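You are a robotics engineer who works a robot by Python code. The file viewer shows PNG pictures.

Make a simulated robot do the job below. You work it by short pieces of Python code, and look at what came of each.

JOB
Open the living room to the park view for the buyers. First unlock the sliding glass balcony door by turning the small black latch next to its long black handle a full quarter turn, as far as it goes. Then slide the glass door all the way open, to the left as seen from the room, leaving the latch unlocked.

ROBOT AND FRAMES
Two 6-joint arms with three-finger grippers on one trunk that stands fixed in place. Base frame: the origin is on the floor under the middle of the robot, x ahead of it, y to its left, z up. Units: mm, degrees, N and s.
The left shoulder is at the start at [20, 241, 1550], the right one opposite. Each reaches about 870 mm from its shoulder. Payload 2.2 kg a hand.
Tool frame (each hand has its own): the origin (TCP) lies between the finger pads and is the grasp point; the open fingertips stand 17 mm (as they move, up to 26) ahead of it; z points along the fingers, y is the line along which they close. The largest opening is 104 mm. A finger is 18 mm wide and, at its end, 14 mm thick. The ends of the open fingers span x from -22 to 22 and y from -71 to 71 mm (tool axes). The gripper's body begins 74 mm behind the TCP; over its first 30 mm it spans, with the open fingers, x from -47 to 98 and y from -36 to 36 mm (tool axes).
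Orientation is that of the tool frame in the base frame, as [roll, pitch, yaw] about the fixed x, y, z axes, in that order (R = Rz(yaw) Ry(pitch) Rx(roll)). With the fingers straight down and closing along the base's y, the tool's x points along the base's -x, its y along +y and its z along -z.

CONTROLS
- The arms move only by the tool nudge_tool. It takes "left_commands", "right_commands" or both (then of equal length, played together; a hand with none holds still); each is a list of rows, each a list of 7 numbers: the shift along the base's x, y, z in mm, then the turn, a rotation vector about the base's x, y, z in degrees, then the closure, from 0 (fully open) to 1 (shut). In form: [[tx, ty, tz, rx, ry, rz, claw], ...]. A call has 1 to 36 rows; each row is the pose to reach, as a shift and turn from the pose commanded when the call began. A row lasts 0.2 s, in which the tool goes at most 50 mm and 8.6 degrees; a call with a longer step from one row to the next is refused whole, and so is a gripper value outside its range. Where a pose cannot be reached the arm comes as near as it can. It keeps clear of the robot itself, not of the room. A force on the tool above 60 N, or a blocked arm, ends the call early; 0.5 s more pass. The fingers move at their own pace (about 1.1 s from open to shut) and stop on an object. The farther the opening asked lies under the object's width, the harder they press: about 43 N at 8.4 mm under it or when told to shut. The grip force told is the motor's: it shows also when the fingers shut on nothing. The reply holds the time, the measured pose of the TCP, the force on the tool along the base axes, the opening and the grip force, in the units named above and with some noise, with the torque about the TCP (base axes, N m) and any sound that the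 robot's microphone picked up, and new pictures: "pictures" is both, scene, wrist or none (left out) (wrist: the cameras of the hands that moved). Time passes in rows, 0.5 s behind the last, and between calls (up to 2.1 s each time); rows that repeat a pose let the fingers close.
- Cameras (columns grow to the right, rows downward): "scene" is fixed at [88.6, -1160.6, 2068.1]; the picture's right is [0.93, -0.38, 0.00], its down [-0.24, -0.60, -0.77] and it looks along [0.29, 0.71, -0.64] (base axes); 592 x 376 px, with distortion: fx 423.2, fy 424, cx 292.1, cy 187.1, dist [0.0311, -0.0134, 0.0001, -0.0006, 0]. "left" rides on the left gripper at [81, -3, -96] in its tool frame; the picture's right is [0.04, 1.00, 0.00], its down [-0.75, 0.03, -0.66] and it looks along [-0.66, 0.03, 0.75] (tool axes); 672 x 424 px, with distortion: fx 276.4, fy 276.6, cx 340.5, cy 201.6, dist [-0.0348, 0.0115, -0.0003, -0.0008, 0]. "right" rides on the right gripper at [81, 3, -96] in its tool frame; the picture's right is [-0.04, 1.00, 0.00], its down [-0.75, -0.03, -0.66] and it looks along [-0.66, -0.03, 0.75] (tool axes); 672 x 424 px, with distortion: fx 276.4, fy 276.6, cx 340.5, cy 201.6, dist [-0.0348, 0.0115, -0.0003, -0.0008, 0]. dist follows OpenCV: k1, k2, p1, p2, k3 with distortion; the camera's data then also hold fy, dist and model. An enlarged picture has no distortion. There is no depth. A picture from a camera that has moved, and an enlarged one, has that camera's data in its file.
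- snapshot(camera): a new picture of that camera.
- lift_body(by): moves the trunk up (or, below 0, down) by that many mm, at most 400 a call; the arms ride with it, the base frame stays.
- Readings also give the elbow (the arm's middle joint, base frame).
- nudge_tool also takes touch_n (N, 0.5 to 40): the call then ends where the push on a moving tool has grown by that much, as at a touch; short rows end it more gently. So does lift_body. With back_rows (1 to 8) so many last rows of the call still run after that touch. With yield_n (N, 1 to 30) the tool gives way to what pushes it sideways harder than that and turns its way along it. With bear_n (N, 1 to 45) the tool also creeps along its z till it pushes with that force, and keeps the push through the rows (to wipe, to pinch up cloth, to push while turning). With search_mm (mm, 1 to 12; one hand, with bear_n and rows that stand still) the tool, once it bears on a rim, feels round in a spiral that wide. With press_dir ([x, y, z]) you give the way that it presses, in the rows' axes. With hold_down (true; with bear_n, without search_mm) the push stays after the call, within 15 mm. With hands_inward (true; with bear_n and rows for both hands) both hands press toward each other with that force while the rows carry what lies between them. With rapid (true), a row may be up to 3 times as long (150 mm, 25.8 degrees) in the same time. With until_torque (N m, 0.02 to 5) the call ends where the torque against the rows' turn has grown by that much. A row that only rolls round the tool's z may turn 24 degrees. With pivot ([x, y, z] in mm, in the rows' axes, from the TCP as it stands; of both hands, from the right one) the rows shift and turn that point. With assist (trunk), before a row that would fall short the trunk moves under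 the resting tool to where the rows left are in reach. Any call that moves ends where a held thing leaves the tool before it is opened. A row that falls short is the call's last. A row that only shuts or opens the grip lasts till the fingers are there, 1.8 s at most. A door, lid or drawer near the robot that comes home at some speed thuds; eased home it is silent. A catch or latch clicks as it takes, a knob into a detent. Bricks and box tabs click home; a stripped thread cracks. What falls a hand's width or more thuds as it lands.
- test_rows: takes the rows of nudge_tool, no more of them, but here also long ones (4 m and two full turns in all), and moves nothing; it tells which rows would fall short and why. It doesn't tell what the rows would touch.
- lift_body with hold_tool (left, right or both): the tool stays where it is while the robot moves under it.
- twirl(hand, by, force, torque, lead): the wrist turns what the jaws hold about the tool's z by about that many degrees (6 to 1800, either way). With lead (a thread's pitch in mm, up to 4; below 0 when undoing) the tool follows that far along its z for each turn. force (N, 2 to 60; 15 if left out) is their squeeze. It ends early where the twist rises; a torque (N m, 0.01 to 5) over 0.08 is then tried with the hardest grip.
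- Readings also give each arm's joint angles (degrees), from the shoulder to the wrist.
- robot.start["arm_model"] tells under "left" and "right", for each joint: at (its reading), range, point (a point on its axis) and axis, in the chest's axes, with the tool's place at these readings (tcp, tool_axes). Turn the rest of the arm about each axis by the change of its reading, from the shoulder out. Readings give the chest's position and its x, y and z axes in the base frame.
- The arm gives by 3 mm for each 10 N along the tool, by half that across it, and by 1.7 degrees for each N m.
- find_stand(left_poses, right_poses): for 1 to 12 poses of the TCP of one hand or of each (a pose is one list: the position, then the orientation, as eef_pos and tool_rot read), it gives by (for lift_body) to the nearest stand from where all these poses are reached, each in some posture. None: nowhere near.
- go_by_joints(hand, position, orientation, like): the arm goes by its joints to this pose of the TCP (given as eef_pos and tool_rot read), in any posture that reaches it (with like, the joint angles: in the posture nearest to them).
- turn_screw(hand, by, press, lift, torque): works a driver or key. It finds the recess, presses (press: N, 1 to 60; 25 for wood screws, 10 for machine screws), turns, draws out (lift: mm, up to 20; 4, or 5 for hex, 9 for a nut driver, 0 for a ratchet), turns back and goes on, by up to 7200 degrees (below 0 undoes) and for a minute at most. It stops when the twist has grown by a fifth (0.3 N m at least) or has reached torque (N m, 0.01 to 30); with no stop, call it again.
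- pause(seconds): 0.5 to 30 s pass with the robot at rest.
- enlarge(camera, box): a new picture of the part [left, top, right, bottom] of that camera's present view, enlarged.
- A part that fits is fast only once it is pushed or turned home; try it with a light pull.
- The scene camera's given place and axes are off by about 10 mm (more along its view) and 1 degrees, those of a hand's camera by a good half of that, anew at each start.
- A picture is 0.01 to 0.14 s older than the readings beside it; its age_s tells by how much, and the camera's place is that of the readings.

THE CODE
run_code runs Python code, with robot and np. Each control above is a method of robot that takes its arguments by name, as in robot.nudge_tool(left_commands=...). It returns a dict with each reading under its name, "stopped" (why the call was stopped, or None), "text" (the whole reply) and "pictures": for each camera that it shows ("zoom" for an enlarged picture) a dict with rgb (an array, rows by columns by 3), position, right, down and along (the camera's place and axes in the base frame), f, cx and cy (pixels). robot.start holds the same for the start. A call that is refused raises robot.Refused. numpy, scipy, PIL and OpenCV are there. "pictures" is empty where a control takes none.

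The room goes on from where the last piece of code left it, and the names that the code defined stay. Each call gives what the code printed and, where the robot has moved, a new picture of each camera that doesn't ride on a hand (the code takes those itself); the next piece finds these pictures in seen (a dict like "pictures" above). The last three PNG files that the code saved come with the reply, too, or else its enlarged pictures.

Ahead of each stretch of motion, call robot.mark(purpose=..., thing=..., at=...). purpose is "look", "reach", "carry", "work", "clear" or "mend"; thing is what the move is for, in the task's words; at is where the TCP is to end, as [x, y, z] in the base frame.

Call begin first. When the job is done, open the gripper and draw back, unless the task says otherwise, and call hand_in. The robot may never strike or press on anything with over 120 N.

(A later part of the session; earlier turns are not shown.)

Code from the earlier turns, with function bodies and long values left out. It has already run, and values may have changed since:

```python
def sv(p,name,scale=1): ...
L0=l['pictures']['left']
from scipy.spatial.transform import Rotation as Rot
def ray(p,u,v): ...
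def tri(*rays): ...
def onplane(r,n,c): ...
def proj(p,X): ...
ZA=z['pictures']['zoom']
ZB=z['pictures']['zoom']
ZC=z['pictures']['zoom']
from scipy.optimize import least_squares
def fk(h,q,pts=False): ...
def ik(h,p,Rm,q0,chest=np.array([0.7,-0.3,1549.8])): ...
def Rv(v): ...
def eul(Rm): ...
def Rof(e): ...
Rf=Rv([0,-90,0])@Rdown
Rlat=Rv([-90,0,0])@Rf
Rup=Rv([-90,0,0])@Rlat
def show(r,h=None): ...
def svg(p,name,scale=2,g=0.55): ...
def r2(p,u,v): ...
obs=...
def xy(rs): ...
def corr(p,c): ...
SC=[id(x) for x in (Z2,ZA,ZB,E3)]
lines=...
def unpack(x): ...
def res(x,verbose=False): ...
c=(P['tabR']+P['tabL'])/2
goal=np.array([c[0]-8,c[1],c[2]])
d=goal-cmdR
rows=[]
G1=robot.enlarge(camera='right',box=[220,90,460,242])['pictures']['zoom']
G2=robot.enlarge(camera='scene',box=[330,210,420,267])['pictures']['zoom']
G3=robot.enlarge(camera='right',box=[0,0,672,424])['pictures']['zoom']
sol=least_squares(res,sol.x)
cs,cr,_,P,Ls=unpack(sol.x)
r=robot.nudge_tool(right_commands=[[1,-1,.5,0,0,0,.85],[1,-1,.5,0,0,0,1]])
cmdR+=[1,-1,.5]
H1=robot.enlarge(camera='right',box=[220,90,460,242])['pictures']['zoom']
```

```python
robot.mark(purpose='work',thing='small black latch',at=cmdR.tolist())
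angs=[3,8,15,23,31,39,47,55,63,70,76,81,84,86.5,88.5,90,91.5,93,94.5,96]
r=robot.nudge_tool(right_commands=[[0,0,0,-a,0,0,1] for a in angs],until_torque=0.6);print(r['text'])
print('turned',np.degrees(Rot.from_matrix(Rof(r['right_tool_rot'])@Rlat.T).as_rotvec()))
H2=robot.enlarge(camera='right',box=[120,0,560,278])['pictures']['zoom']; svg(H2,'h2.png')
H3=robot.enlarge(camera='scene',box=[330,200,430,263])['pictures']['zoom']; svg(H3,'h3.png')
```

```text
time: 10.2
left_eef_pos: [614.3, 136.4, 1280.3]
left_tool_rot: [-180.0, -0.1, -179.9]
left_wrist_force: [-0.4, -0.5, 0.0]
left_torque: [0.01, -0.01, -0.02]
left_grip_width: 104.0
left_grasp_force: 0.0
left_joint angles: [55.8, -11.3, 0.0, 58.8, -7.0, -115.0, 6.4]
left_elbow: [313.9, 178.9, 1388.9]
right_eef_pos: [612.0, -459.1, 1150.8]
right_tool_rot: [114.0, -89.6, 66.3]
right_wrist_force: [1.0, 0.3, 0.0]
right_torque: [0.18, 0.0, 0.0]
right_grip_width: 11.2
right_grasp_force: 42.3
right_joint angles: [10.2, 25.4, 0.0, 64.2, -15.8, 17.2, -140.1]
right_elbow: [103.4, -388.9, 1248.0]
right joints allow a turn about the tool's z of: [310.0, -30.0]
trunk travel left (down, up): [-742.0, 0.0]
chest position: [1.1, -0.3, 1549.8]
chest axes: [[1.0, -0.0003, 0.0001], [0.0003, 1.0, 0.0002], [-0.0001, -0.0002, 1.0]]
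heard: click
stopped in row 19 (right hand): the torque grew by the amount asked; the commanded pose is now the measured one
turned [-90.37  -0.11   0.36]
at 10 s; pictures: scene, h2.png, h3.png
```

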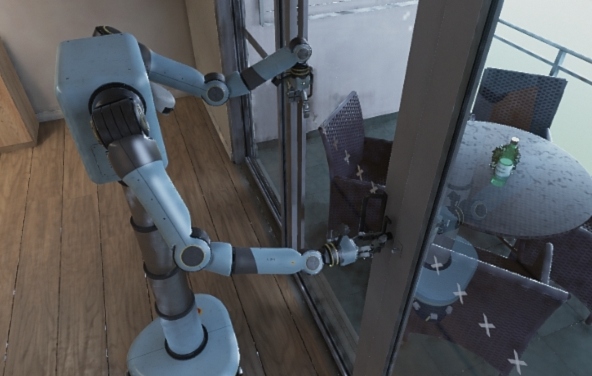

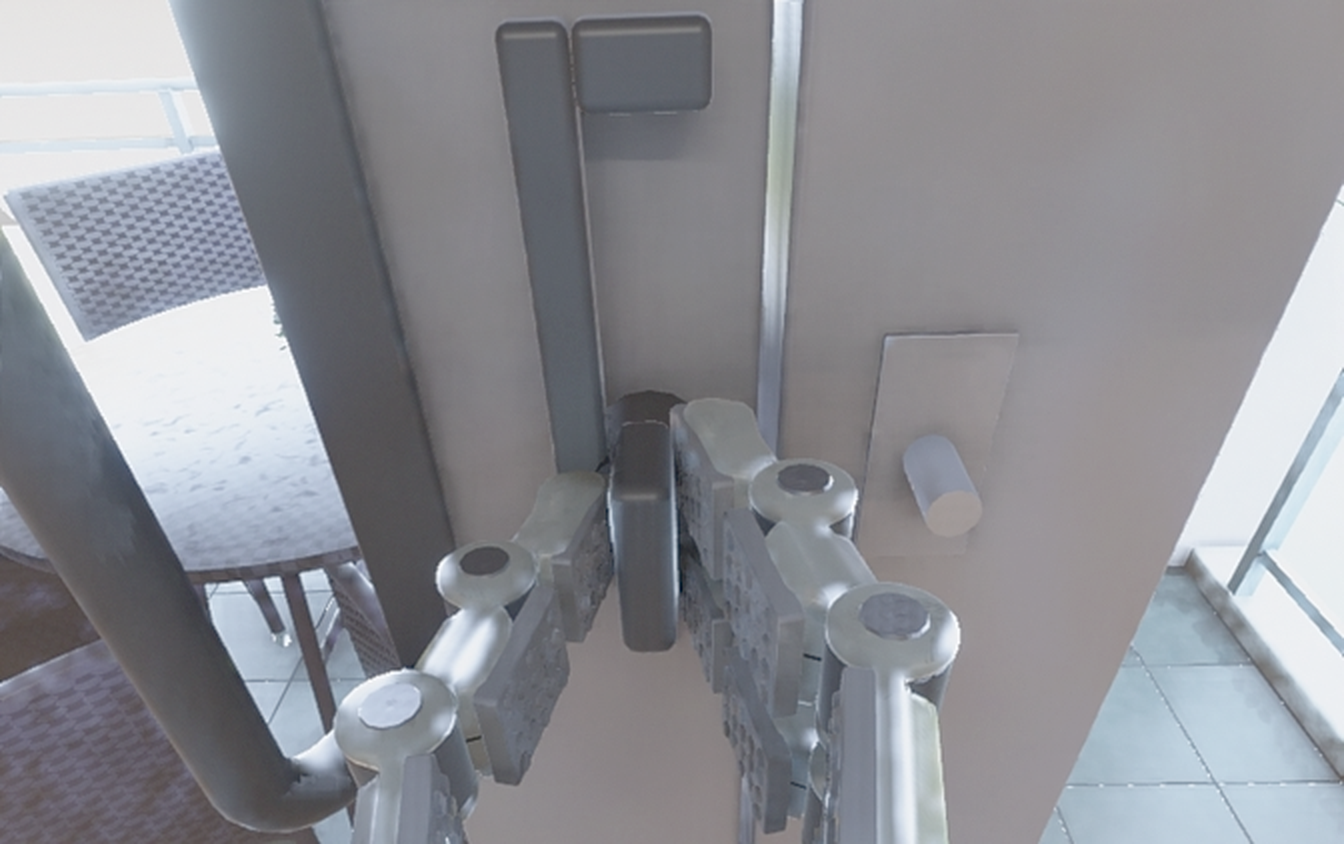

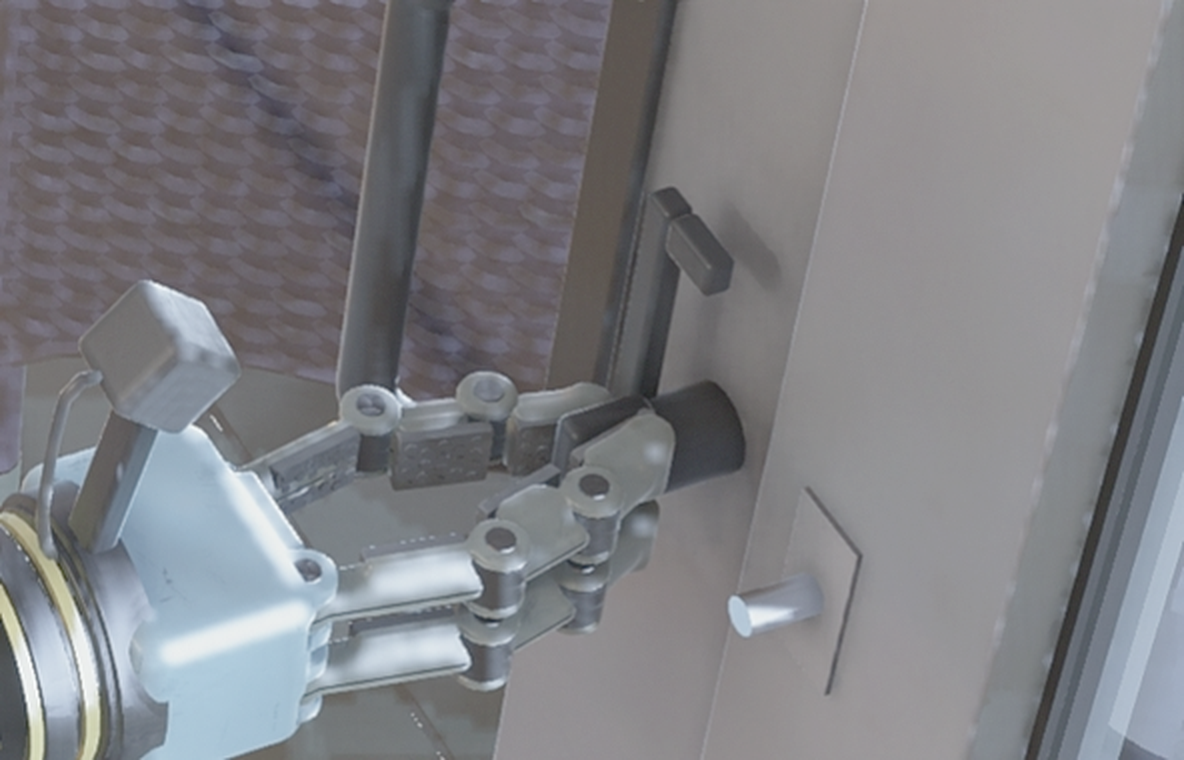

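```python
lines['bar']+= [(H2,117,560),(H2,196,700),(G3,660,566)]
lines['seam']+= [(H2,787,5),(H2,770,400)]
obs['pin'].append((H2,951,513))
sol=least_squares(res,sol.x);cs,cr,_,P,Ls=unpack(sol.x);print(sol.cost,cs,cr,P,Ls)
bar=Ls['bar'].copy()
qR=r['right_joint angles']
for z_,yaw in [(1150,20),(1135,20),(1150,25)]:
    print(z_,yaw);qq=qR
    for y in [-372,-250,-150,-50,0,30,60]:
        qq,e=ik('right',np.array([612,y,z_]),Rv([0,0,yaw])@Rup,qq);print(' R',y,qq,round(e,1))
for z_,pit,yaw in [(1140,25,-10),(1140,25,-15),(1130,20,-12)]:
    print(z_,pit,yaw);qq=robot.start['left_joint angles']
    for y in [0,30,60,200,400,500,550,600,650]:
        qq,e=ik('left',np.array([612,y,z_]),Rv([0,0,yaw])@Rv([0,pit,0])@Rf,qq);print(' L',y,qq,round(e,1))
# door width and the left jamb
for nm,p,u,v in [('door far edge',ZB,497,250),('door far edge',ZA,448,300),('jamb',ZB,325,150),('jamb front',ZB,275,150)]:
    print(nm,onplane(r2(corr(p,cs),u,v),[1,0,0],661))
print(onplane(r2(corr(ZC,cr),1344,225),[1,0,0],661),onplane(r2(corr(ZC,cr),1143,132),[1,0,0],661))
print([onplane(r2(corr(ZB,cs),u,v),[0,0,1],0) for u,v in [(283,208),(332,197),(265,198)]])
```

```text
18.520821426927682 [-4.76 -1.19 -0.79 -0.22 -0.78  0.08] [ 4.41 -0.29 -7.26 -0.02  0.12 -0.19] {'tabR': array([ 618.71, -475.65, 1150.37]), 'tabL': array([ 618.31, -441.36, 1149.91]), 'tabRrear': array([ 639.52, -476.34, 1150.24]), 'plateLR': array([ 658.73, -412.38, 1070.74]), 'plateLL': array([ 658.75, -391.45, 1070.13]), 'plateUR': array([ 658.56, -412.21, 1270.27]), 'pin': array([ 634.77, -514.18, 1150.22])} {'seam': array([ 658.9 , -482.49]), 'edge': array([ 662.83, -391.92]), 'bar': array([ 617.32, -370.8 ])}
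1150 20
 R -372 [  12.41   23.18    0.     62.41  -46.07   33.18 -114.26] 0.0
 R -250 [   8.99   10.12    0.     73.23  -62.75   24.08 -108.68] 0.0
 R -150 [   8.52   -2.34    0.     75.07  -74.79   20.39 -108.6 ] 0.0
 R -50 [   9.6   -14.45    0.     71.03  -75.26   17.59 -120.31] 0.0
 R 0 [  10.95  -19.82    0.     66.62  -68.04   16.36 -132.95] 0.0
 R 30 [  12.18  -22.72    0.     63.07  -60.51   15.93 -143.31] 0.0
 R 60 [  15.55  -23.      0.     55.93  -51.14   19.34 -153.06] 14.6
1135 20
 R -372 [  13.59   22.31    0.     58.23  -43.81   35.34 -118.19] 0.0
 R -250 [   9.71    9.72    0.     69.57  -57.61   25.54 -114.79] 0.0
 R -150 [   9.17   -2.25    0.     71.47  -67.37   21.35 -116.44] 0.0
 R -50 [  10.4   -13.89    0.     67.28  -66.1    18.58 -129.32] 0.0
 R 0 [  11.95  -19.07    0.     62.67  -58.46   17.74 -142.1 ] 0.0
 R 30 [  13.33  -21.87    0.     58.92  -51.16   17.69 -152.08] 0.0
 R 60 [  16.35  -23.      0.     52.3   -42.88   20.39 -161.44] 9.1
1150 25
 R -372 [  14.9    24.25    0.     58.01  -48.16   40.24 -112.6 ] 0.0
 R -250 [  10.57   11.93    0.     70.64  -63.42   30.06 -106.87] 0.0
 R -150 [   9.78   -0.18    0.     73.53  -76.15   25.78 -105.48] 0.0
 R -50 [  10.62  -12.25    0.     70.47  -81.09   22.47 -112.63] 0.0
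 R 0 [  11.81  -17.73    0.     66.58  -78.21   20.7  -121.07] 0.0
 R 30 [  12.9   -20.73    0.     63.37  -73.97   19.68 -128.32] 0.0
 R 60 [  14.73  -23.      0.     58.82  -66.83   19.52 -137.7 ] 2.9
1140 25 -10
 L 0 [ 12.83 -23.     0.    75.6   -2.66 -25.04 -19.79] 26.6
 L 30 [ 10.96 -23.     0.    79.79  -7.6  -27.22 -15.9 ] 8.4
 L 60 [  9.92 -21.     0.    82.93  -6.77 -29.24 -15.39] 0.0
 L 200 [  9.11  -1.17   0.    88.82  14.98 -34.34 -17.7 ] 0.0
 L 400 [ 10.8   26.23   0.    78.74  54.09 -29.48 -31.61] 0.0
 L 500 [ 15.45  35.09   0.    64.22  82.15 -30.29 -55.04] 0.0
 L 550 [ 20.41  37.84   0.    53.06  94.56 -34.06 -68.72] 0.0
 L 600 [ 29.67  39.4    0.    35.78 103.45 -40.78 -83.7 ] 0.0
 L 650 [  44.96   40.54    0.     10.55  106.35  -47.27 -100.1 ] 12.6
1140 25 -15
 L 0 [ 12.52 -23.     0.    77.01   2.85 -27.71 -26.85] 15.2
 L 30 [ 10.83 -22.43   0.    80.96  -0.52 -29.67 -23.84] 0.0
 L 60 [ 10.37 -18.69   0.    83.38   4.17 -31.69 -25.03] 0.0
 L 200 [  9.72   1.28   0.    88.03  24.92 -35.9  -26.01] 0.0
 L 400 [ 11.99  27.68   0.    76.04  65.5  -32.16 -43.36] 0.0
 L 500 [ 17.69  35.76   0.    59.95  90.2  -35.53 -65.31] 0.0
 L 550 [ 23.82  38.12   0.    47.14  99.52 -40.58 -77.49] 0.0
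 L 600 [ 37.81  39.15   0.    22.64 104.99 -49.23 -94.46] 0.0
 L 650 [  45.21   41.18    0.     10.55  104.74  -50.77 -100.98] 22.7
1130 20 -12
 L 0 [ 11.5  -23.     0.    72.89   4.06 -16.78 -27.42] 15.4
 L 30 [  9.67 -22.52   0.    77.2   -1.41 -19.16 -22.19] 0.0
 L 60 [  9.08 -19.     0.    79.82   4.34 -21.24 -24.67] 0.0
 L 200 [  8.13   0.04   0.    85.18  26.37 -26.13 -28.11] 0.0
 L 400 [ 10.54  25.81   0.    73.94  72.84 -24.45 -51.44] 0.0
 L 500 [ 16.33  34.02   0.    58.   101.14 -29.98 -76.02] 0.0
 L 550 [ 22.57  36.52   0.    45.   110.66 -36.38 -87.72] 0.0
 L 600 [  39.21   37.59    0.     15.85  115.93  -48.25 -105.74] 0.0
 L 650 [  42.54   40.08    0.     10.55  114.94  -48.46 -106.94] 24.6
door far edge [661.   519.62 670.51]
door far edge [ 661.    518.55 1339.98]
jamb [ 661.   1306.97  288.64]
jamb front [ 661.   1683.55   40.44]
[661.   509.2  296.15] [661.   520.93  27.6 ]
[array([ 639.62, 1570.23,    0.  ]), array([ 726.04, 1568.62,    0.  ]), array([ 618.67, 1609.47,    0.  ])]
at 10 s; pictures: none, as the robot has not moved
```

```python
cmdR=np.array(r['right_eef_pos']);RcR=Rof(r['right_tool_rot'])
cmdL=np.array(robot.start['left_eef_pos']);RcL=Rof(robot.start['left_tool_rot'])
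def row(p0,R0_,p,Rm,cl): return [*map(float,np.array(p)-p0),*map(float,np.degrees(Rot.from_matrix(Rm@R0_.T).as_rotvec())),float(cl)]
yaw=25;u=np.array([np.cos(np.radians(yaw)),np.sin(np.radians(yaw)),0])
gR=np.r_[bar,1150]-6*u; RgR=Rv([0,0,yaw])@Rup
way=[(cmdR,RcR,.72),([598,-459,1150.5],RcR,.66),([578,-456,1150],Rv([0,0,3])@Rup,.62),([564,-444,1150],Rv([0,0,9])@Rup,.62),([559,-426,1150],Rv([0,0,15])@Rup,.62),([560,-407,1150],Rv([0,0,21])@Rup,.62),(gR-46*u,RgR,.62),(gR-30*u,RgR,.62),(gR-16*u,RgR,.62),(gR-6*u,RgR,.62),(gR,RgR,.62)]
rowsR=[row(cmdR,RcR,*w) for w in way]
RgL=Rv([0,0,-12])@Rv([0,24,0])@Rf; wL=np.array([540,165,1150.])
dv=np.degrees(Rot.from_matrix(RgL@RcL.T).as_rotvec());print(dv)
fr=np.cumsum([.5,.9,1,1,1,1,1,1,.9,.7,.4]);fr/=fr[-1]
rowsL=[[*map(float,(wL-cmdL)*f),*map(float,dv*f),float(min(.6,f*.8))] for f in fr]
print(robot.test_rows(left_commands=rowsL,right_commands=rowsR)['text'])
qq=robot.start['left_joint angles']
for f in fr:
    qq,e=ik('left',cmdL+(wL-cmdL)*f,Rv(dv*f)@RcL,qq);print(qq,round(e,1))
qq=qR
for p,Rm,_ in way:
    qq,e=ik('right',np.array(p),Rm,qq);print(qq,round(e,1))
```

```text
[ -6.85 -65.76 -10.73]
left hand would fall short: row 4, 5, 6, 7, 8, 9, 10, 11 (row 4: the arm would meet the robot's body; short by 6.0 mm and 3.0 degrees; another posture of the arm reaches the last pose; with assist the robot looks for a place from which the rows are in reach)
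[  51.93  -11.63    0.     64.95   -7.99 -113.73    5.05] 0.0
[  45.19  -12.2     0.     74.93   -9.39 -110.58    2.39] 0.0
[  38.13  -12.74    0.     84.07  -10.11 -105.55   -0.4 ] 0.0
[ 31.29 -13.07   0.    91.56  -9.89 -99.13  -3.01] 0.0
[ 24.59 -13.09   0.    97.53  -8.66 -91.41  -5.45] 0.0
[ 18.06 -12.7    0.   101.98  -6.43 -82.47  -7.79] 0.0
[ 11.84 -11.83   0.   104.85  -3.22 -72.38 -10.17] 0.0
[  6.12 -10.49   0.   106.08   0.94 -61.28 -12.9 ] 0.0
[  1.58  -8.96   0.   105.75   5.71 -50.58 -16.15] 0.0
[ -1.42  -7.66   0.   104.55  10.5  -41.96 -19.79] 0.0
[ -2.9   -6.89   0.   103.5   13.95 -36.99 -22.65] 0.0
[  10.39   25.43    0.     63.85  -16.25   17.38 -139.74] 0.0
[   7.48   26.28    0.     67.11  -12.95   16.55 -141.83] 0.0
[   3.84   28.14    0.     70.2   -14.34   18.35 -138.18] 0.0
[   1.92   29.86    0.     71.19  -22.69   23.28 -128.74] 0.0
[   2.02   30.22    0.     70.74  -30.23   28.6  -121.66] 0.0
[   3.73   29.85    0.     68.82  -36.96   34.59 -116.31] 0.0
[   7.04   28.69    0.     65.41  -42.07   39.29 -113.3 ] 0.0
[   9.75   27.15    0.     63.02  -44.43   39.61 -112.75] 0.0
[  12.15   25.83    0.     60.72  -46.24   39.94 -112.55] 0.0
[  13.9    24.92    0.     58.95  -47.4    40.21 -112.57] 0.0
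[  14.96   24.37    0.     57.83  -48.03   40.38 -112.65] 0.0
at 10 s; pictures: scene
```

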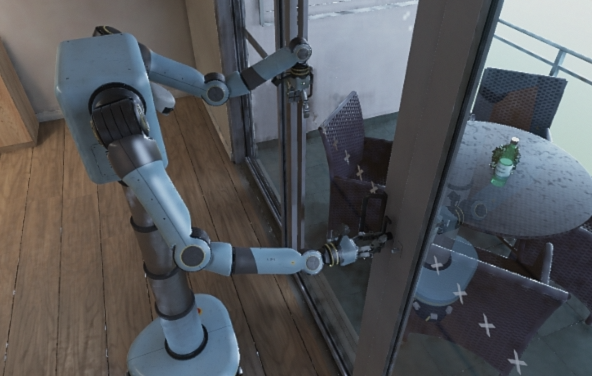

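```python
ys=list(range(-300,81,20))
for z_,pit,yaw in [(1150,0,25),(1150,0,35),(1150,0,45),(1210,0,35),(1210,30,25),(1210,30,35),(1210,45,35),(1120,-20,35)]:
    Rm=Rv([0,0,yaw])@Rv([0,pit,0])@Rup
    rows=[row(cmdR,RcR,[570,-420,1150],Rv([0,0,yaw])@Rup,.6),row(cmdR,RcR,[612,-373,z_],Rm,.6)]+[row(cmdR,RcR,[612,y,z_],Rm,.6) for y in ys]
    t=robot.test_rows(right_commands=rows)
    print(z_,pit,yaw,t['text'][:300])
print({k:v for k,v in t.items()})
print({i+3:y for i,y in enumerate(ys)})
```

```text
1150 0 25 right hand would fall short: row 15, 16, 17, 18, 19, 20, 21, 22 (row 15: the arm would meet the robot's body; short by 22.0 mm and 0.0 degrees; no clear posture reaches the last pose from here; with assist the robot looks for a place from which the rows are in reach)
1150 0 35 right hand would fall short: row 16, 17, 18, 19, 20, 21, 22 (row 16: the arm would meet the robot's body; short by 8.0 mm and 0.0 degrees; no clear posture reaches the last pose from here; with assist the robot looks for a place from which the rows are in reach)
1150 0 45 right hand would fall short: row 18, 19, 20, 21, 22 (row 18: the arm would meet the robot's body; short by 13.0 mm and 0.0 degrees; no clear posture reaches the last pose from here; with assist the robot looks for a place from which the rows are in reach)
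1210 0 35 right hand would fall short: row 16, 17, 18, 19, 20, 21, 22 (row 16: the arm would meet the robot's body; short by 18.0 mm and 0.0 degrees; no clear posture reaches the last pose from here; with assist the robot looks for a place from which the rows are in reach)
1210 30 25 right hand would fall short: row 13, 14, 15, 16, 17, 18, 19, 20, 21, 22 (row 13: the arm would meet the robot's body; short by 14.0 mm and 0.0 degrees; no clear posture reaches the last pose from here; with assist the robot looks for a place from which the rows are in reach)
1210 30 35 right hand would fall short: row 14, 15, 16, 17, 18, 19, 20, 21, 22 (row 14: the arm would meet the robot's body; short by 4.0 mm and 0.0 degrees; no clear posture reaches the last pose from here; with assist the robot looks for a place from which the rows are in reach)
1210 45 35 right hand would fall short: row 14, 15, 16, 17, 18, 19, 20, 21, 22 (row 14: joint 4 at its end (1 is at the shoulder); short by 13.0 mm and 1.0 degrees; no clear posture reaches the last pose from here; with assist the robot looks for a place from which the rows are in reach)
1120 -20 35 right hand would fall short: row 2, 3, 4, 5, 6, 16, 17, 18, 19, 20, 21, 22 (row 2: the arm is stretched; short by 35.0 mm and 10.0 degrees; no clear posture reaches the last pose from here; with assist the robot looks for a place from which the rows are in reach)
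{'stopped': None, 'text': 'right hand would fall short: row 2, 3, 4, 5, 6, 16, 17, 18, 19, 20, 21, 22 (row 2: the arm is stretched; short by 35.0 mm and 10.0 degrees; no clear posture reaches the last pose from here; with assist the robot looks for a place from which the rows are in reach)', 'right hand would fall short': 'row 2, 3, 4, 5, 6, 16, 17, 18, 19, 20, 21, 22 (row 2: the arm is stretched; short by 35.0 mm and 10.0 degrees; no clear posture reaches the last pose from here; with assist the robot looks for a place from which the rows are in reach)', 'pictures': {}}
{3: -300, 4: -280, 5: -260, 6: -240, 7: -220, 8: -200, 9: -180, 10: -160, 11: -140, 12: -120, 13: -100, 14: -80, 15: -60, 16: -40, 17: -20, 18: 0, 19: 20, 20: 40, 21: 60, 22: 80}
at 10 s; pictures: scene
```

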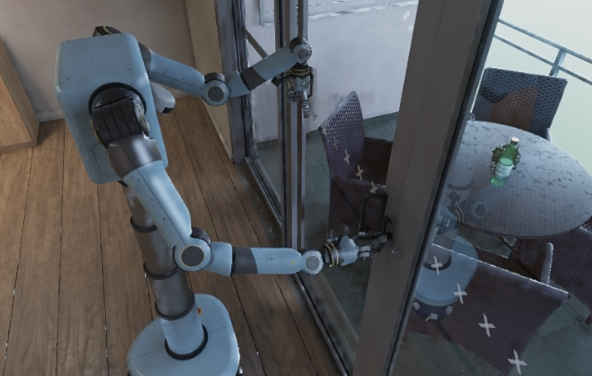

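```python
def poseR(y,yaw,z_=1140,back=0):
    Rm=Rv([0,0,yaw])@Rup; return np.array([bar[0],y,z_])-(5+back)*Rm[:,2],Rm
def poseL(y,yaw,pit,z_=1135,back=0):
    Rm=Rv([0,0,yaw])@Rv([0,pit,0])@Rf; return np.array([bar[0],y,z_])-(5+back)*Rm[:,2],Rm
ys=list(range(-60,61,10))
print({i+4:y for i,y in enumerate(ys)})
for yaw in [45,50,55,60]:
    rows=[row(cmdR,RcR,[570,-420,1150],Rv([0,0,20])@Rup,.6),row(cmdR,RcR,*poseR(-371,25),.6),row(cmdR,RcR,*poseR(-150,yaw-5),.6)]+[row(cmdR,RcR,*poseR(y,yaw),.6) for y in ys]
    print('R',yaw,robot.test_rows(right_commands=rows)['text'][:170])
ys=list(range(80,-61,-10))
print({i+2:y for i,y in enumerate(ys)})
for yaw,pit in [(-50,0),(-50,15),(-55,10),(-55,15),(-60,10),(-60,15),(-65,15)]:
    rows=[row(cmdL,RcL,*poseL(40,yaw,pit,back=100),.6)]+[row(cmdL,RcL,*poseL(y,yaw,pit),.6) for y in ys]
    print('L',yaw,pit,robot.test_rows(left_commands=rows)['text'][:170])
for pit in [10,15]:
    qq=robot.start['left_joint angles']
    for y,yaw in [(10,-55),(100,-48),(200,-37),(300,-26),(400,-15),(500,-4),(550,2),(600,8),(650,16),(680,22)]:
        qq,e=ik('left',*poseL(y,yaw,pit),qq);print(pit,y,yaw,qq,round(e,1))
```

```text
{4: -60, 5: -50, 6: -40, 7: -30, 8: -20, 9: -10, 10: 0, 11: 10, 12: 20, 13: 30, 14: 40, 15: 50, 16: 60}
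R 45 right hand would fall short: row 10, 11, 12, 13, 14, 15, 16 (row 10: the arm would meet the robot's body; short by 4.0 mm and 0.0 degrees; no clear posture reaches the la
R 50 right hand would fall short: row 13, 14, 15, 16 (row 13: the arm would meet the robot's body; short by 8.0 mm and 0.0 degrees; no clear posture reaches the last pose from
R 55 right hand would fall short: row 16 (row 16: the arm would meet the robot's body; short by 7.0 mm and 0.0 degrees; no clear posture reaches the last pose from here; with 
R 60 every row is in reach
{2: 80, 3: 70, 4: 60, 5: 50, 6: 40, 7: 30, 8: 20, 9: 10, 10: 0, 11: -10, 12: -20, 13: -30, 14: -40, 15: -50, 16: -60}
L -50 0 left hand would fall short: row 13, 14, 15, 16 (row 13: the arm would meet the robot's body; short by 4.0 mm and 0.0 degrees; no clear posture reaches the last pose from 
L -50 15 left hand would fall short: row 11, 12, 13, 14, 15, 16 (row 11: the arm would meet the robot's body; short by 9.0 mm and 0.0 degrees; no clear posture reaches the last po
L -55 10 left hand would fall short: row 14, 15, 16 (row 14: the arm would meet the robot's body; short by 7.0 mm and 0.0 degrees; the last pose is in reach with the trunk moved b
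L -55 15 left hand would fall short: row 13, 14, 15, 16 (row 13: the arm would meet the robot's body; short by 3.0 mm and 0.0 degrees; the last pose is in reach with the trunk mov
L -60 10 every row is in reach
L -60 15 left hand would fall short: row 16 (row 16: the arm would meet the robot's body; short by 9.0 mm and 0.0 degrees; the last pose is in reach with the trunk moved by -550.0
L -65 15 every row is in reach
10 10 -55 [ 23.97  -5.93   0.    57.17  78.64 -51.02 -93.13] 0.0
10 100 -48 [ 19.32   2.02   0.    64.57  83.92 -48.51 -89.28] 0.0
10 200 -37 [ 14.58  10.51   0.    69.9   90.86 -40.51 -86.26] 0.0
10 300 -26 [ 11.8   18.66   0.    70.56 100.09 -31.98 -86.5 ] 0.0
10 400 -15 [ 11.09  25.69   0.    67.13 112.39 -24.47 -91.12] 0.0
10 500 -4 [  13.2    31.04    0.     59.3   128.51  -19.55 -101.48] 0.0
10 550 2 [  15.62   32.86    0.     53.63  137.77  -17.83 -108.84] 0.0
10 600 8 [  19.6    34.18    0.     45.78  147.37  -17.53 -117.57] 0.0
10 650 16 [  25.37   34.52    0.     35.97  160.51  -16.59 -130.91] 0.0
10 680 22 [  31.39   34.74    0.     26.88  164.    -16.88 -135.66] 6.9
15 10 -55 [ 23.64  -6.5    0.    61.    68.98 -51.85 -84.73] 0.0
15 100 -48 [ 19.22   1.74   0.    68.12  74.09 -49.5  -80.43] 0.0
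15 200 -37 [ 14.61  10.59   0.    73.26  79.52 -41.63 -75.42] 0.0
15 300 -26 [ 11.81  19.13   0.    73.88  86.08 -32.86 -72.49] 0.0
15 400 -15 [ 10.96  26.52   0.    70.51  94.13 -24.68 -72.44] 0.0
15 500 -4 [ 12.8   32.11   0.    62.9  105.09 -18.4  -77.34] 0.0
15 550 2 [ 15.01  34.01   0.    57.48 111.58 -15.71 -81.8 ] 0.0
15 600 8 [ 18.64  35.37   0.    50.14 120.42 -14.06 -89.64] 0.0
15 650 16 [  23.78   35.74    0.     41.38  132.27  -10.99 -101.42] 0.0
15 680 22 [  28.29   35.41    0.     34.39  147.5    -8.9  -117.32] 0.0
at 10 s; pictures: scene
```

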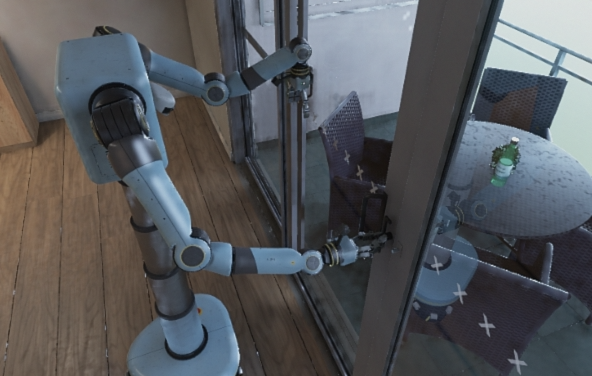

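```python
gR,RgR=poseR(bar[1],25,1145);u=RgR[:,2]
way=[(cmdR,RcR,.72),([598,-459,1150.5],RcR,.66),([578,-456,1150],Rv([0,0,3])@Rup,.62),([564,-444,1148],Rv([0,0,9])@Rup,.62),([559,-426,1147],Rv([0,0,15])@Rup,.62),([561,-407,1146],Rv([0,0,21])@Rup,.62),(gR-46*u,RgR,.62),(gR-30*u,RgR,.62),(gR-16*u,RgR,.62),(gR-6*u,RgR,.62),(gR,RgR,.62)]
rowsR=[row(cmdR,RcR,*w) for w in way]
wL,RgL=poseL(20,-50,15,1145,back=115)
dv=np.degrees(Rot.from_matrix(RgL@RcL.T).as_rotvec());print(dv,np.linalg.norm(dv),wL)
way.insert(3,([570,-451,1149],Rv([0,0,6])@Rup,.62));way.insert(2,([588,-458,1150],Rv([0,0,1])@Rup,.62))
rowsR=[row(cmdR,RcR,*w) for w in way]
fr=np.cumsum([.5,.9,1,1,1,1,1,1,1,1,1,.8,.5]);fr/=fr[-1]
rowsL=[[*map(float,(wL-cmdL)*f+np.array([0,25,0])*np.sin(np.pi*f)),*map(float,dv*f),float(min(.6,f*.8))] for f in fr]
t=robot.test_rows(left_commands=rowsL,right_commands=rowsR)['text'];print(t)
if 'every row' in t:
    robot.mark(purpose='reach',thing='long black handle',at=gR.tolist())
    r=robot.nudge_tool(left_commands=rowsL,right_commands=rowsR);print(r['text'])
    cmdR,RcR,cmdL,RcL=gR,RgR,wL,RgL
    I1=robot.enlarge(camera='right',box=[120,20,560,298])['pictures']['zoom']; svg(I1,'i1.png')
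    I2=robot.enlarge(camera='scene',box=[320,190,420,263])['pictures']['zoom']; svg(I2,'i2.png')
    print(proj(corr(I1,cr),np.r_[bar,1145])*2,proj(corr(I1,cr),np.r_[bar,1200])*2)
```

```text
[-32.54 -69.94 -42.56] 88.10063917004473 [ 542.81  108.79 1176.06]
every row is in reach
time: 13.3
left_eef_pos: [540.8, 109.4, 1177.9]
left_tool_rot: [179.5, 74.9, 129.7]
left_wrist_force: [1.5, 0.1, 0.1]
left_torque: [-0.04, -0.02, -0.03]
left_grip_width: 41.0
left_grasp_force: 0.1
left_joint angles: [6.9, 3.9, 0.0, 91.8, 68.4, -54.7, -67.6]
left_elbow: [91.2, 263.9, 1213.5]
right_eef_pos: [610.6, -371.9, 1144.6]
right_tool_rot: [-28.1, -89.8, -127.1]
right_wrist_force: [-0.3, 0.1, -0.9]
right_torque: [0.02, -0.02, -0.01]
right_grip_width: 39.8
right_grasp_force: 0.0
right_joint angles: [15.0, 23.9, 0.0, 57.1, -47.1, 40.5, -114.0]
right_elbow: [130.0, -383.0, 1252.8]
left joints allow a turn about the tool's z of: [100.0, -240.0]
right joints allow a turn about the tool's z of: [280.0, -50.0]
trunk travel left (down, up): [-742.0, 0.0]
chest position: [0.5, -0.2, 1549.8]
chest axes: [[1.0, 0.0, 0.0005], [0.0, 1.0, 0.0002], [-0.0005, -0.0002, 1.0]]
[645.59 515.23] [619.82 170.49]
at 13 s; pictures: scene, i1.png, i2.png
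```

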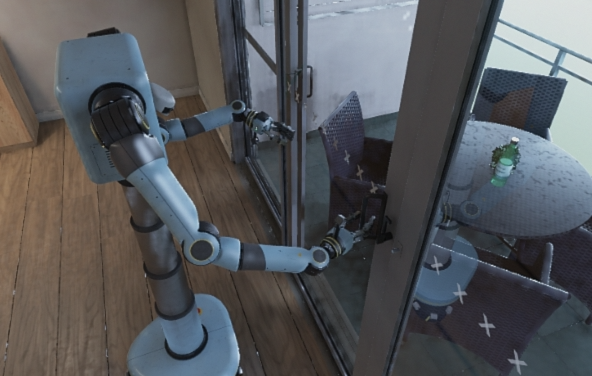

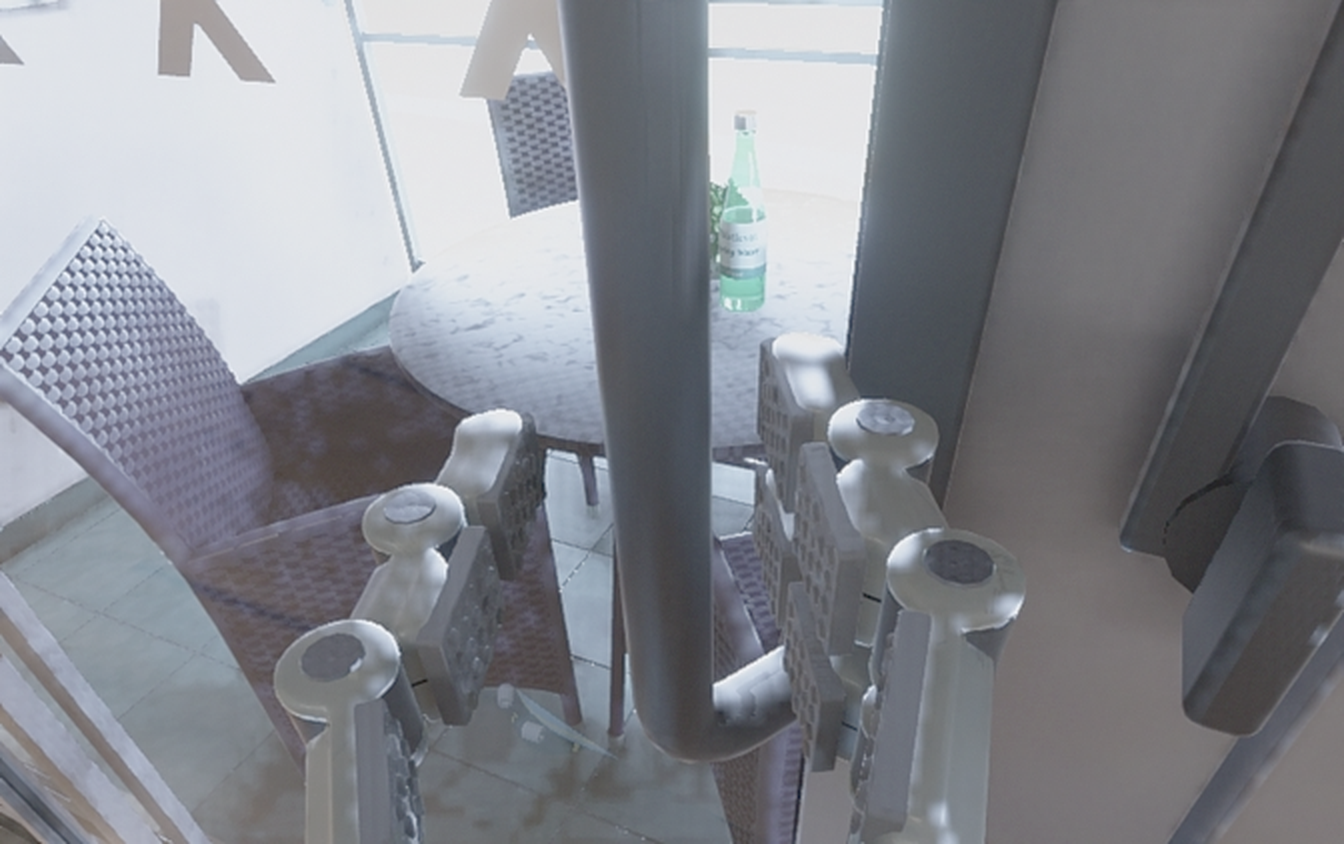

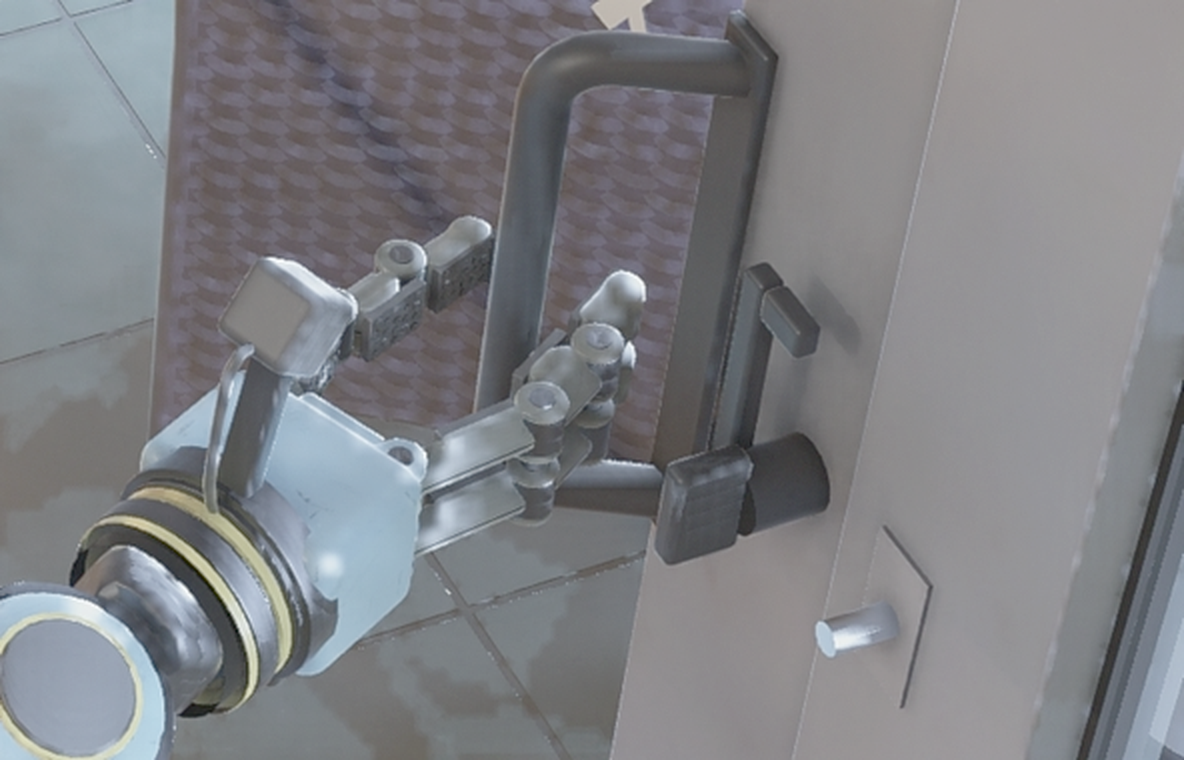

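```python
SC.extend([id(I2)])
lines['bar']+= [(I1,663,515),(I1,643,170),(I2,528,250)]
sol=least_squares(res,sol.x);cs,cr,_,P,Ls=unpack(sol.x);print(sol.cost,Ls)
robot.mark(purpose='reach',thing='long black handle',at=(cmdR+[1.5,-1.5,0]).tolist())
r=robot.nudge_tool(right_commands=[[1.5,-1.5,0,0,0,0,.76],[1.5,-1.5,0,0,0,0,.885]]);show(r,'right');cmdR=cmdR+[1.5,-1.5,0]
J1=robot.enlarge(camera='right',box=[220,90,460,242])['pictures']['zoom']; svg(J1,'j1.png',1)
```

```text
21.907160624876465 {'seam': array([ 658.91, -482.12]), 'edge': array([ 662.56, -392.12]), 'bar': array([ 615.05, -374.47])}
stopped None
time 14.2
right_eef_pos [613.2, -373.9, 1146.4]
right_tool_rot [-43.6, -89.9, -111.7]
right_wrist_force [0.1, -0.3, 0.2]
right_torque [0.04, -0.02, 0.03]
right_grip_width 11.9
right_grasp_force 0.0
right_joint angles [15.5, 24.0, 0.0, 56.3, -47.2, 40.8, -114.0]
right_elbow [137.1, -380.5, 1254.2]
right joints allow a turn about the tool's z of [280.0, -50.0]
trunk travel left (down, up) [-742.0, 0.0]
chest position [0.5, 0.0, 1549.8]
at 14 s; pictures: scene, j1.png
```

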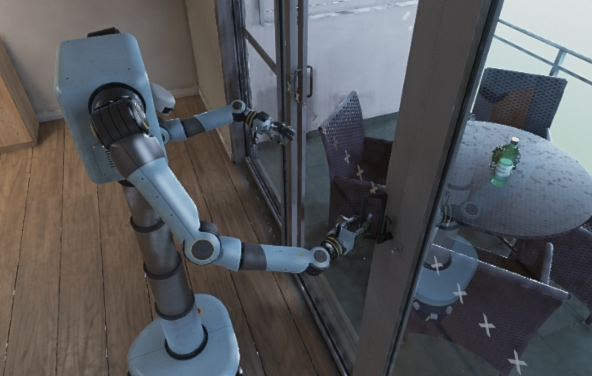

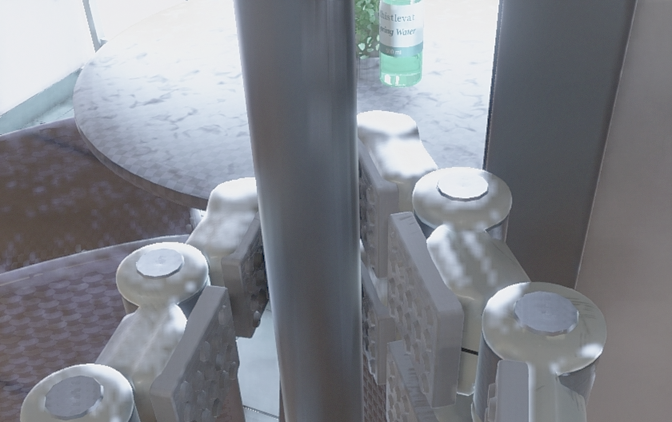

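```python
bar=Ls['bar'].copy()
r=robot.nudge_tool(right_commands=[[0,0,0,0,0,0,.975]]);show(r,'right')
if r['right_grasp_force']>5:
    robot.mark(purpose='work',thing='sliding glass balcony door',at=[613,20,1145])
    rows=[[0,y,0,0,0,a,.975] for y,a in [(3,0),(8,0),(16,.5),(27,1.5),(40,2.5),(52,3.5),(60,4)]]
    r=robot.nudge_tool(right_commands=rows);print(r['text'])
    if not r['stopped']: cmdR=cmdR+[0,60,0];RcR=Rv([0,0,4])@RcR
J1=robot.enlarge(camera='right',box=[120,20,660,360])['pictures']['zoom']; svg(J1,'j1.png',2)
```

```text
stopped None
time 15.4
right_eef_pos [617.9, -374.0, 1144.9]
right_tool_rot [-72.1, -89.7, -82.6]
right_wrist_force [7.5, 1.6, 0.7]
right_mean force [3.55, 0.05, 0.17]
right_torque [0.02, 0.0, 0.0]
right_grip_width 9.2
right_grasp_force 24.2
right_joint angles [16.3, 23.9, 0.0, 55.4, -47.6, 41.5, -113.8]
right_elbow [135.4, -377.7, 1256.0]
right joints allow a turn about the tool's z of [280.0, -50.0]
trunk travel left (down, up) [-742.0, 0.0]
chest position [2.2, -0.6, 1549.7]
time: 17.7
left_eef_pos: [542.1, 110.2, 1174.5]
left_tool_rot: [-180.0, 74.8, 129.9]
left_wrist_force: [-0.4, -0.4, -0.1]
left_torque: [0.01, 0.02, 0.0]
left_grip_width: 41.0
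left_grasp_force: 0.1
left_joint angles: [6.9, 4.0, 0.0, 91.8, 68.5, -54.8, -67.5]
left_elbow: [90.3, 264.8, 1214.2]
right_eef_pos: [617.8, -325.7, 1143.0]
right_tool_rot: [-49.4, -89.7, -102.9]
right_wrist_force: [4.2, 1.2, -0.5]
right_torque: [-0.01, -0.04, -0.04]
right_grip_width: 5.1
right_grasp_force: 12.8
right_joint angles: [15.6, 20.0, 0.0, 58.8, -53.0, 40.3, -111.7]
right_elbow: [136.5, -358.6, 1248.1]
right joints allow a turn about the tool's z of: [280.0, -60.0]
trunk travel left (down, up): [-742.0, 0.0]
chest position: [1.2, 0.3, 1551.3]
chest axes: [[1.0, -0.0005, -0.0004], [0.0005, 1.0, 0.0], [0.0004, 0.0, 1.0]]
stopped in row 6 (right hand): the held thing left the tool; the commanded pose is now the measured one
at 18 s; pictures: scene, j1.png
```

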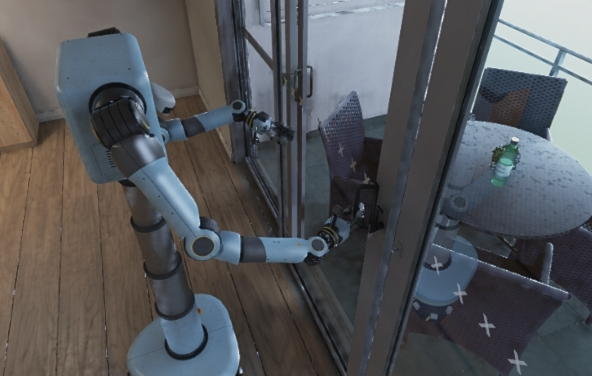

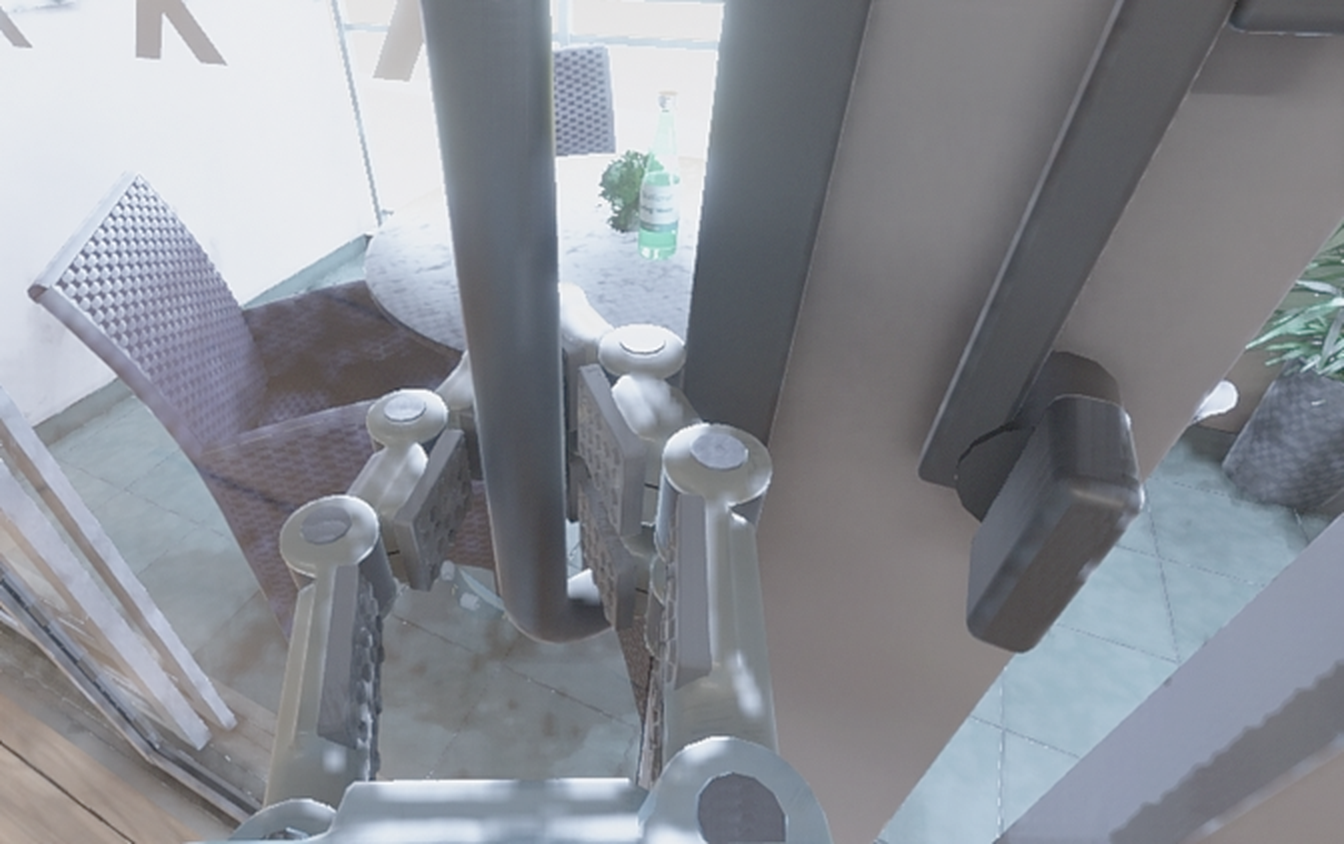

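```python
cmdR=np.array(r['right_eef_pos']);RcR=Rof(r['right_tool_rot'])
for z_ in [0,30,60]:
    a=[onplane(r2(corr(ZC,cr),u,v),[0,0,1],z_) for u,v in [(2,168),(215,161),(366,160),(1125,131)]];print(z_,a)
a=[onplane(r2(corr(ZB,cs),u,v),[1,0,0],675) for u,v in [(942,330),(876,252),(816,178),(760,108),(709,48)]];print(a)
a=[onplane(r2(corr(ZB,cs),u,v),[0,0,1],a[0][2]) for u,v in [(942,330),(876,252),(816,178),(760,108),(709,48)]];print(a)
a=[onplane(r2(L0,u,v),[0,0,1],a[0][2]) for u,v in [(213,390),(674,404),(1112,420)]];print(a)
print(xy([r2(corr(J1,cr),488,5),r2(corr(J1,cr),527,520)]))
print(np.degrees(Rot.from_matrix(RcR@Rup.T).as_rotvec()))
```

```text
0 [array([ 668.58, -834.41,    0.  ]), array([ 669.23, -570.58,    0.  ]), array([ 674.52, -384.51,    0.  ]), array([671.84, 528.77,   0.  ])]
30 [array([ 657.86, -829.68,   30.  ]), array([ 658.5 , -572.36,   30.  ]), array([ 663.66, -390.89,   30.  ]), array([661.04, 499.85,  30.  ])]
60 [array([ 647.15, -824.95,   60.  ]), array([ 647.77, -574.15,   60.  ]), array([ 652.79, -397.26,   60.  ]), array([650.25, 470.93,  60.  ])]
[array([ 675.  , -322.34, 1215.62]), array([ 675.  , -233.22, 1214.85]), array([ 675.  , -143.88, 1216.52]), array([ 675.  ,  -52.69, 1219.  ]), array([ 675.  ,   37.36, 1218.23])]
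[array([ 675.  , -322.34, 1215.62]), array([ 674.46, -234.07, 1215.62]), array([ 675.62, -142.8 , 1215.62]), array([ 677.35,  -48.28, 1215.62]), array([ 676.81,   41.04, 1215.62])]
[array([ 673.6 ,  -42.91, 1215.62]), array([ 673.24,  135.33, 1215.62]), array([ 674.45,  312.82, 1215.62])]
(array([ 533.9, -380.2]), array([0., 0.]))
[ 0.27 -0.14 27.7 ]
at 18 s; pictures: none, as the robot has not moved
```

```python
b0=cmdR-3*RcR[:,2];print(b0)
st=np.array([3,8,14,20]+[25]*10+[20,14,8,3],float);fr=np.cumsum(st)/st.sum()
poses=[]
for f in fr:
    Rm=Rv([0,0,(52-27.7)*f])@RcR
    b=np.array([614.5,b0[1]+(20-b0[1])*f,1143.5]);poses.append((b+3*Rm[:,2],Rm))
rows=[row(cmdR,RcR,p,Rm,.975) for p,Rm in poses]
t=robot.test_rows(right_commands=rows)['text'];print(t)
if 'every row' in t:
    robot.mark(purpose='work',thing='sliding glass balcony door',at=poses[-1][0].tolist())
    r=robot.nudge_tool(right_commands=rows);print(r['text'])
    if not r['stopped']: cmdR,RcR=poses[-1]
    else: cmdR=np.array(r['right_eef_pos']);RcR=Rof(r['right_tool_rot'])
    K1=robot.enlarge(camera='right',box=[120,20,660,360])['pictures']['zoom']; svg(K1,'k1.png',2)
    K2=robot.enlarge(camera='left',box=[0,0,672,424])['pictures']['zoom']; svg(K2,'k2.png',2)
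    K3=robot.enlarge(camera='scene',box=[220,90,360,190])['pictures']['zoom']; svg(K3,'k3.png',2)
```

```text
[ 615.14 -327.09 1142.99]
every row is in reach
time: 19.1
left_eef_pos: [540.9, 113.6, 1175.4]
left_tool_rot: [179.8, 74.9, 130.1]
left_wrist_force: [-0.1, -1.1, -0.6]
left_torque: [-0.01, 0.02, 0.0]
left_grip_width: 41.0
left_grasp_force: 0.0
left_joint angles: [7.0, 3.9, 0.0, 91.6, 68.5, -54.9, -67.7]
left_elbow: [92.6, 265.4, 1214.5]
right_eef_pos: [619.3, -298.6, 1148.0]
right_tool_rot: [35.5, -89.7, 174.1]
right_wrist_force: [-3.7, 18.4, 2.9]
right_torque: [-0.05, 0.03, -0.17]
right_grip_width: 5.1
right_grasp_force: 9.8
right_joint angles: [15.7, 18.5, 0.0, 60.2, -56.1, 40.6, -110.1]
right_elbow: [139.3, -346.6, 1244.6]
right joints allow a turn about the tool's z of: [280.0, -60.0]
trunk travel left (down, up): [-742.0, 0.0]
chest position: [-1.8, 3.4, 1550.0]
chest axes: [[1.0, 0.003, 0.0009], [-0.003, 1.0, -0.0016], [-0.0009, 0.0016, 1.0]]
stopped in row 4 (right hand): the held thing left the tool; the commanded pose is now the measured one
at 19 s; pictures: scene, k1.png, k2.png, k3.png
```

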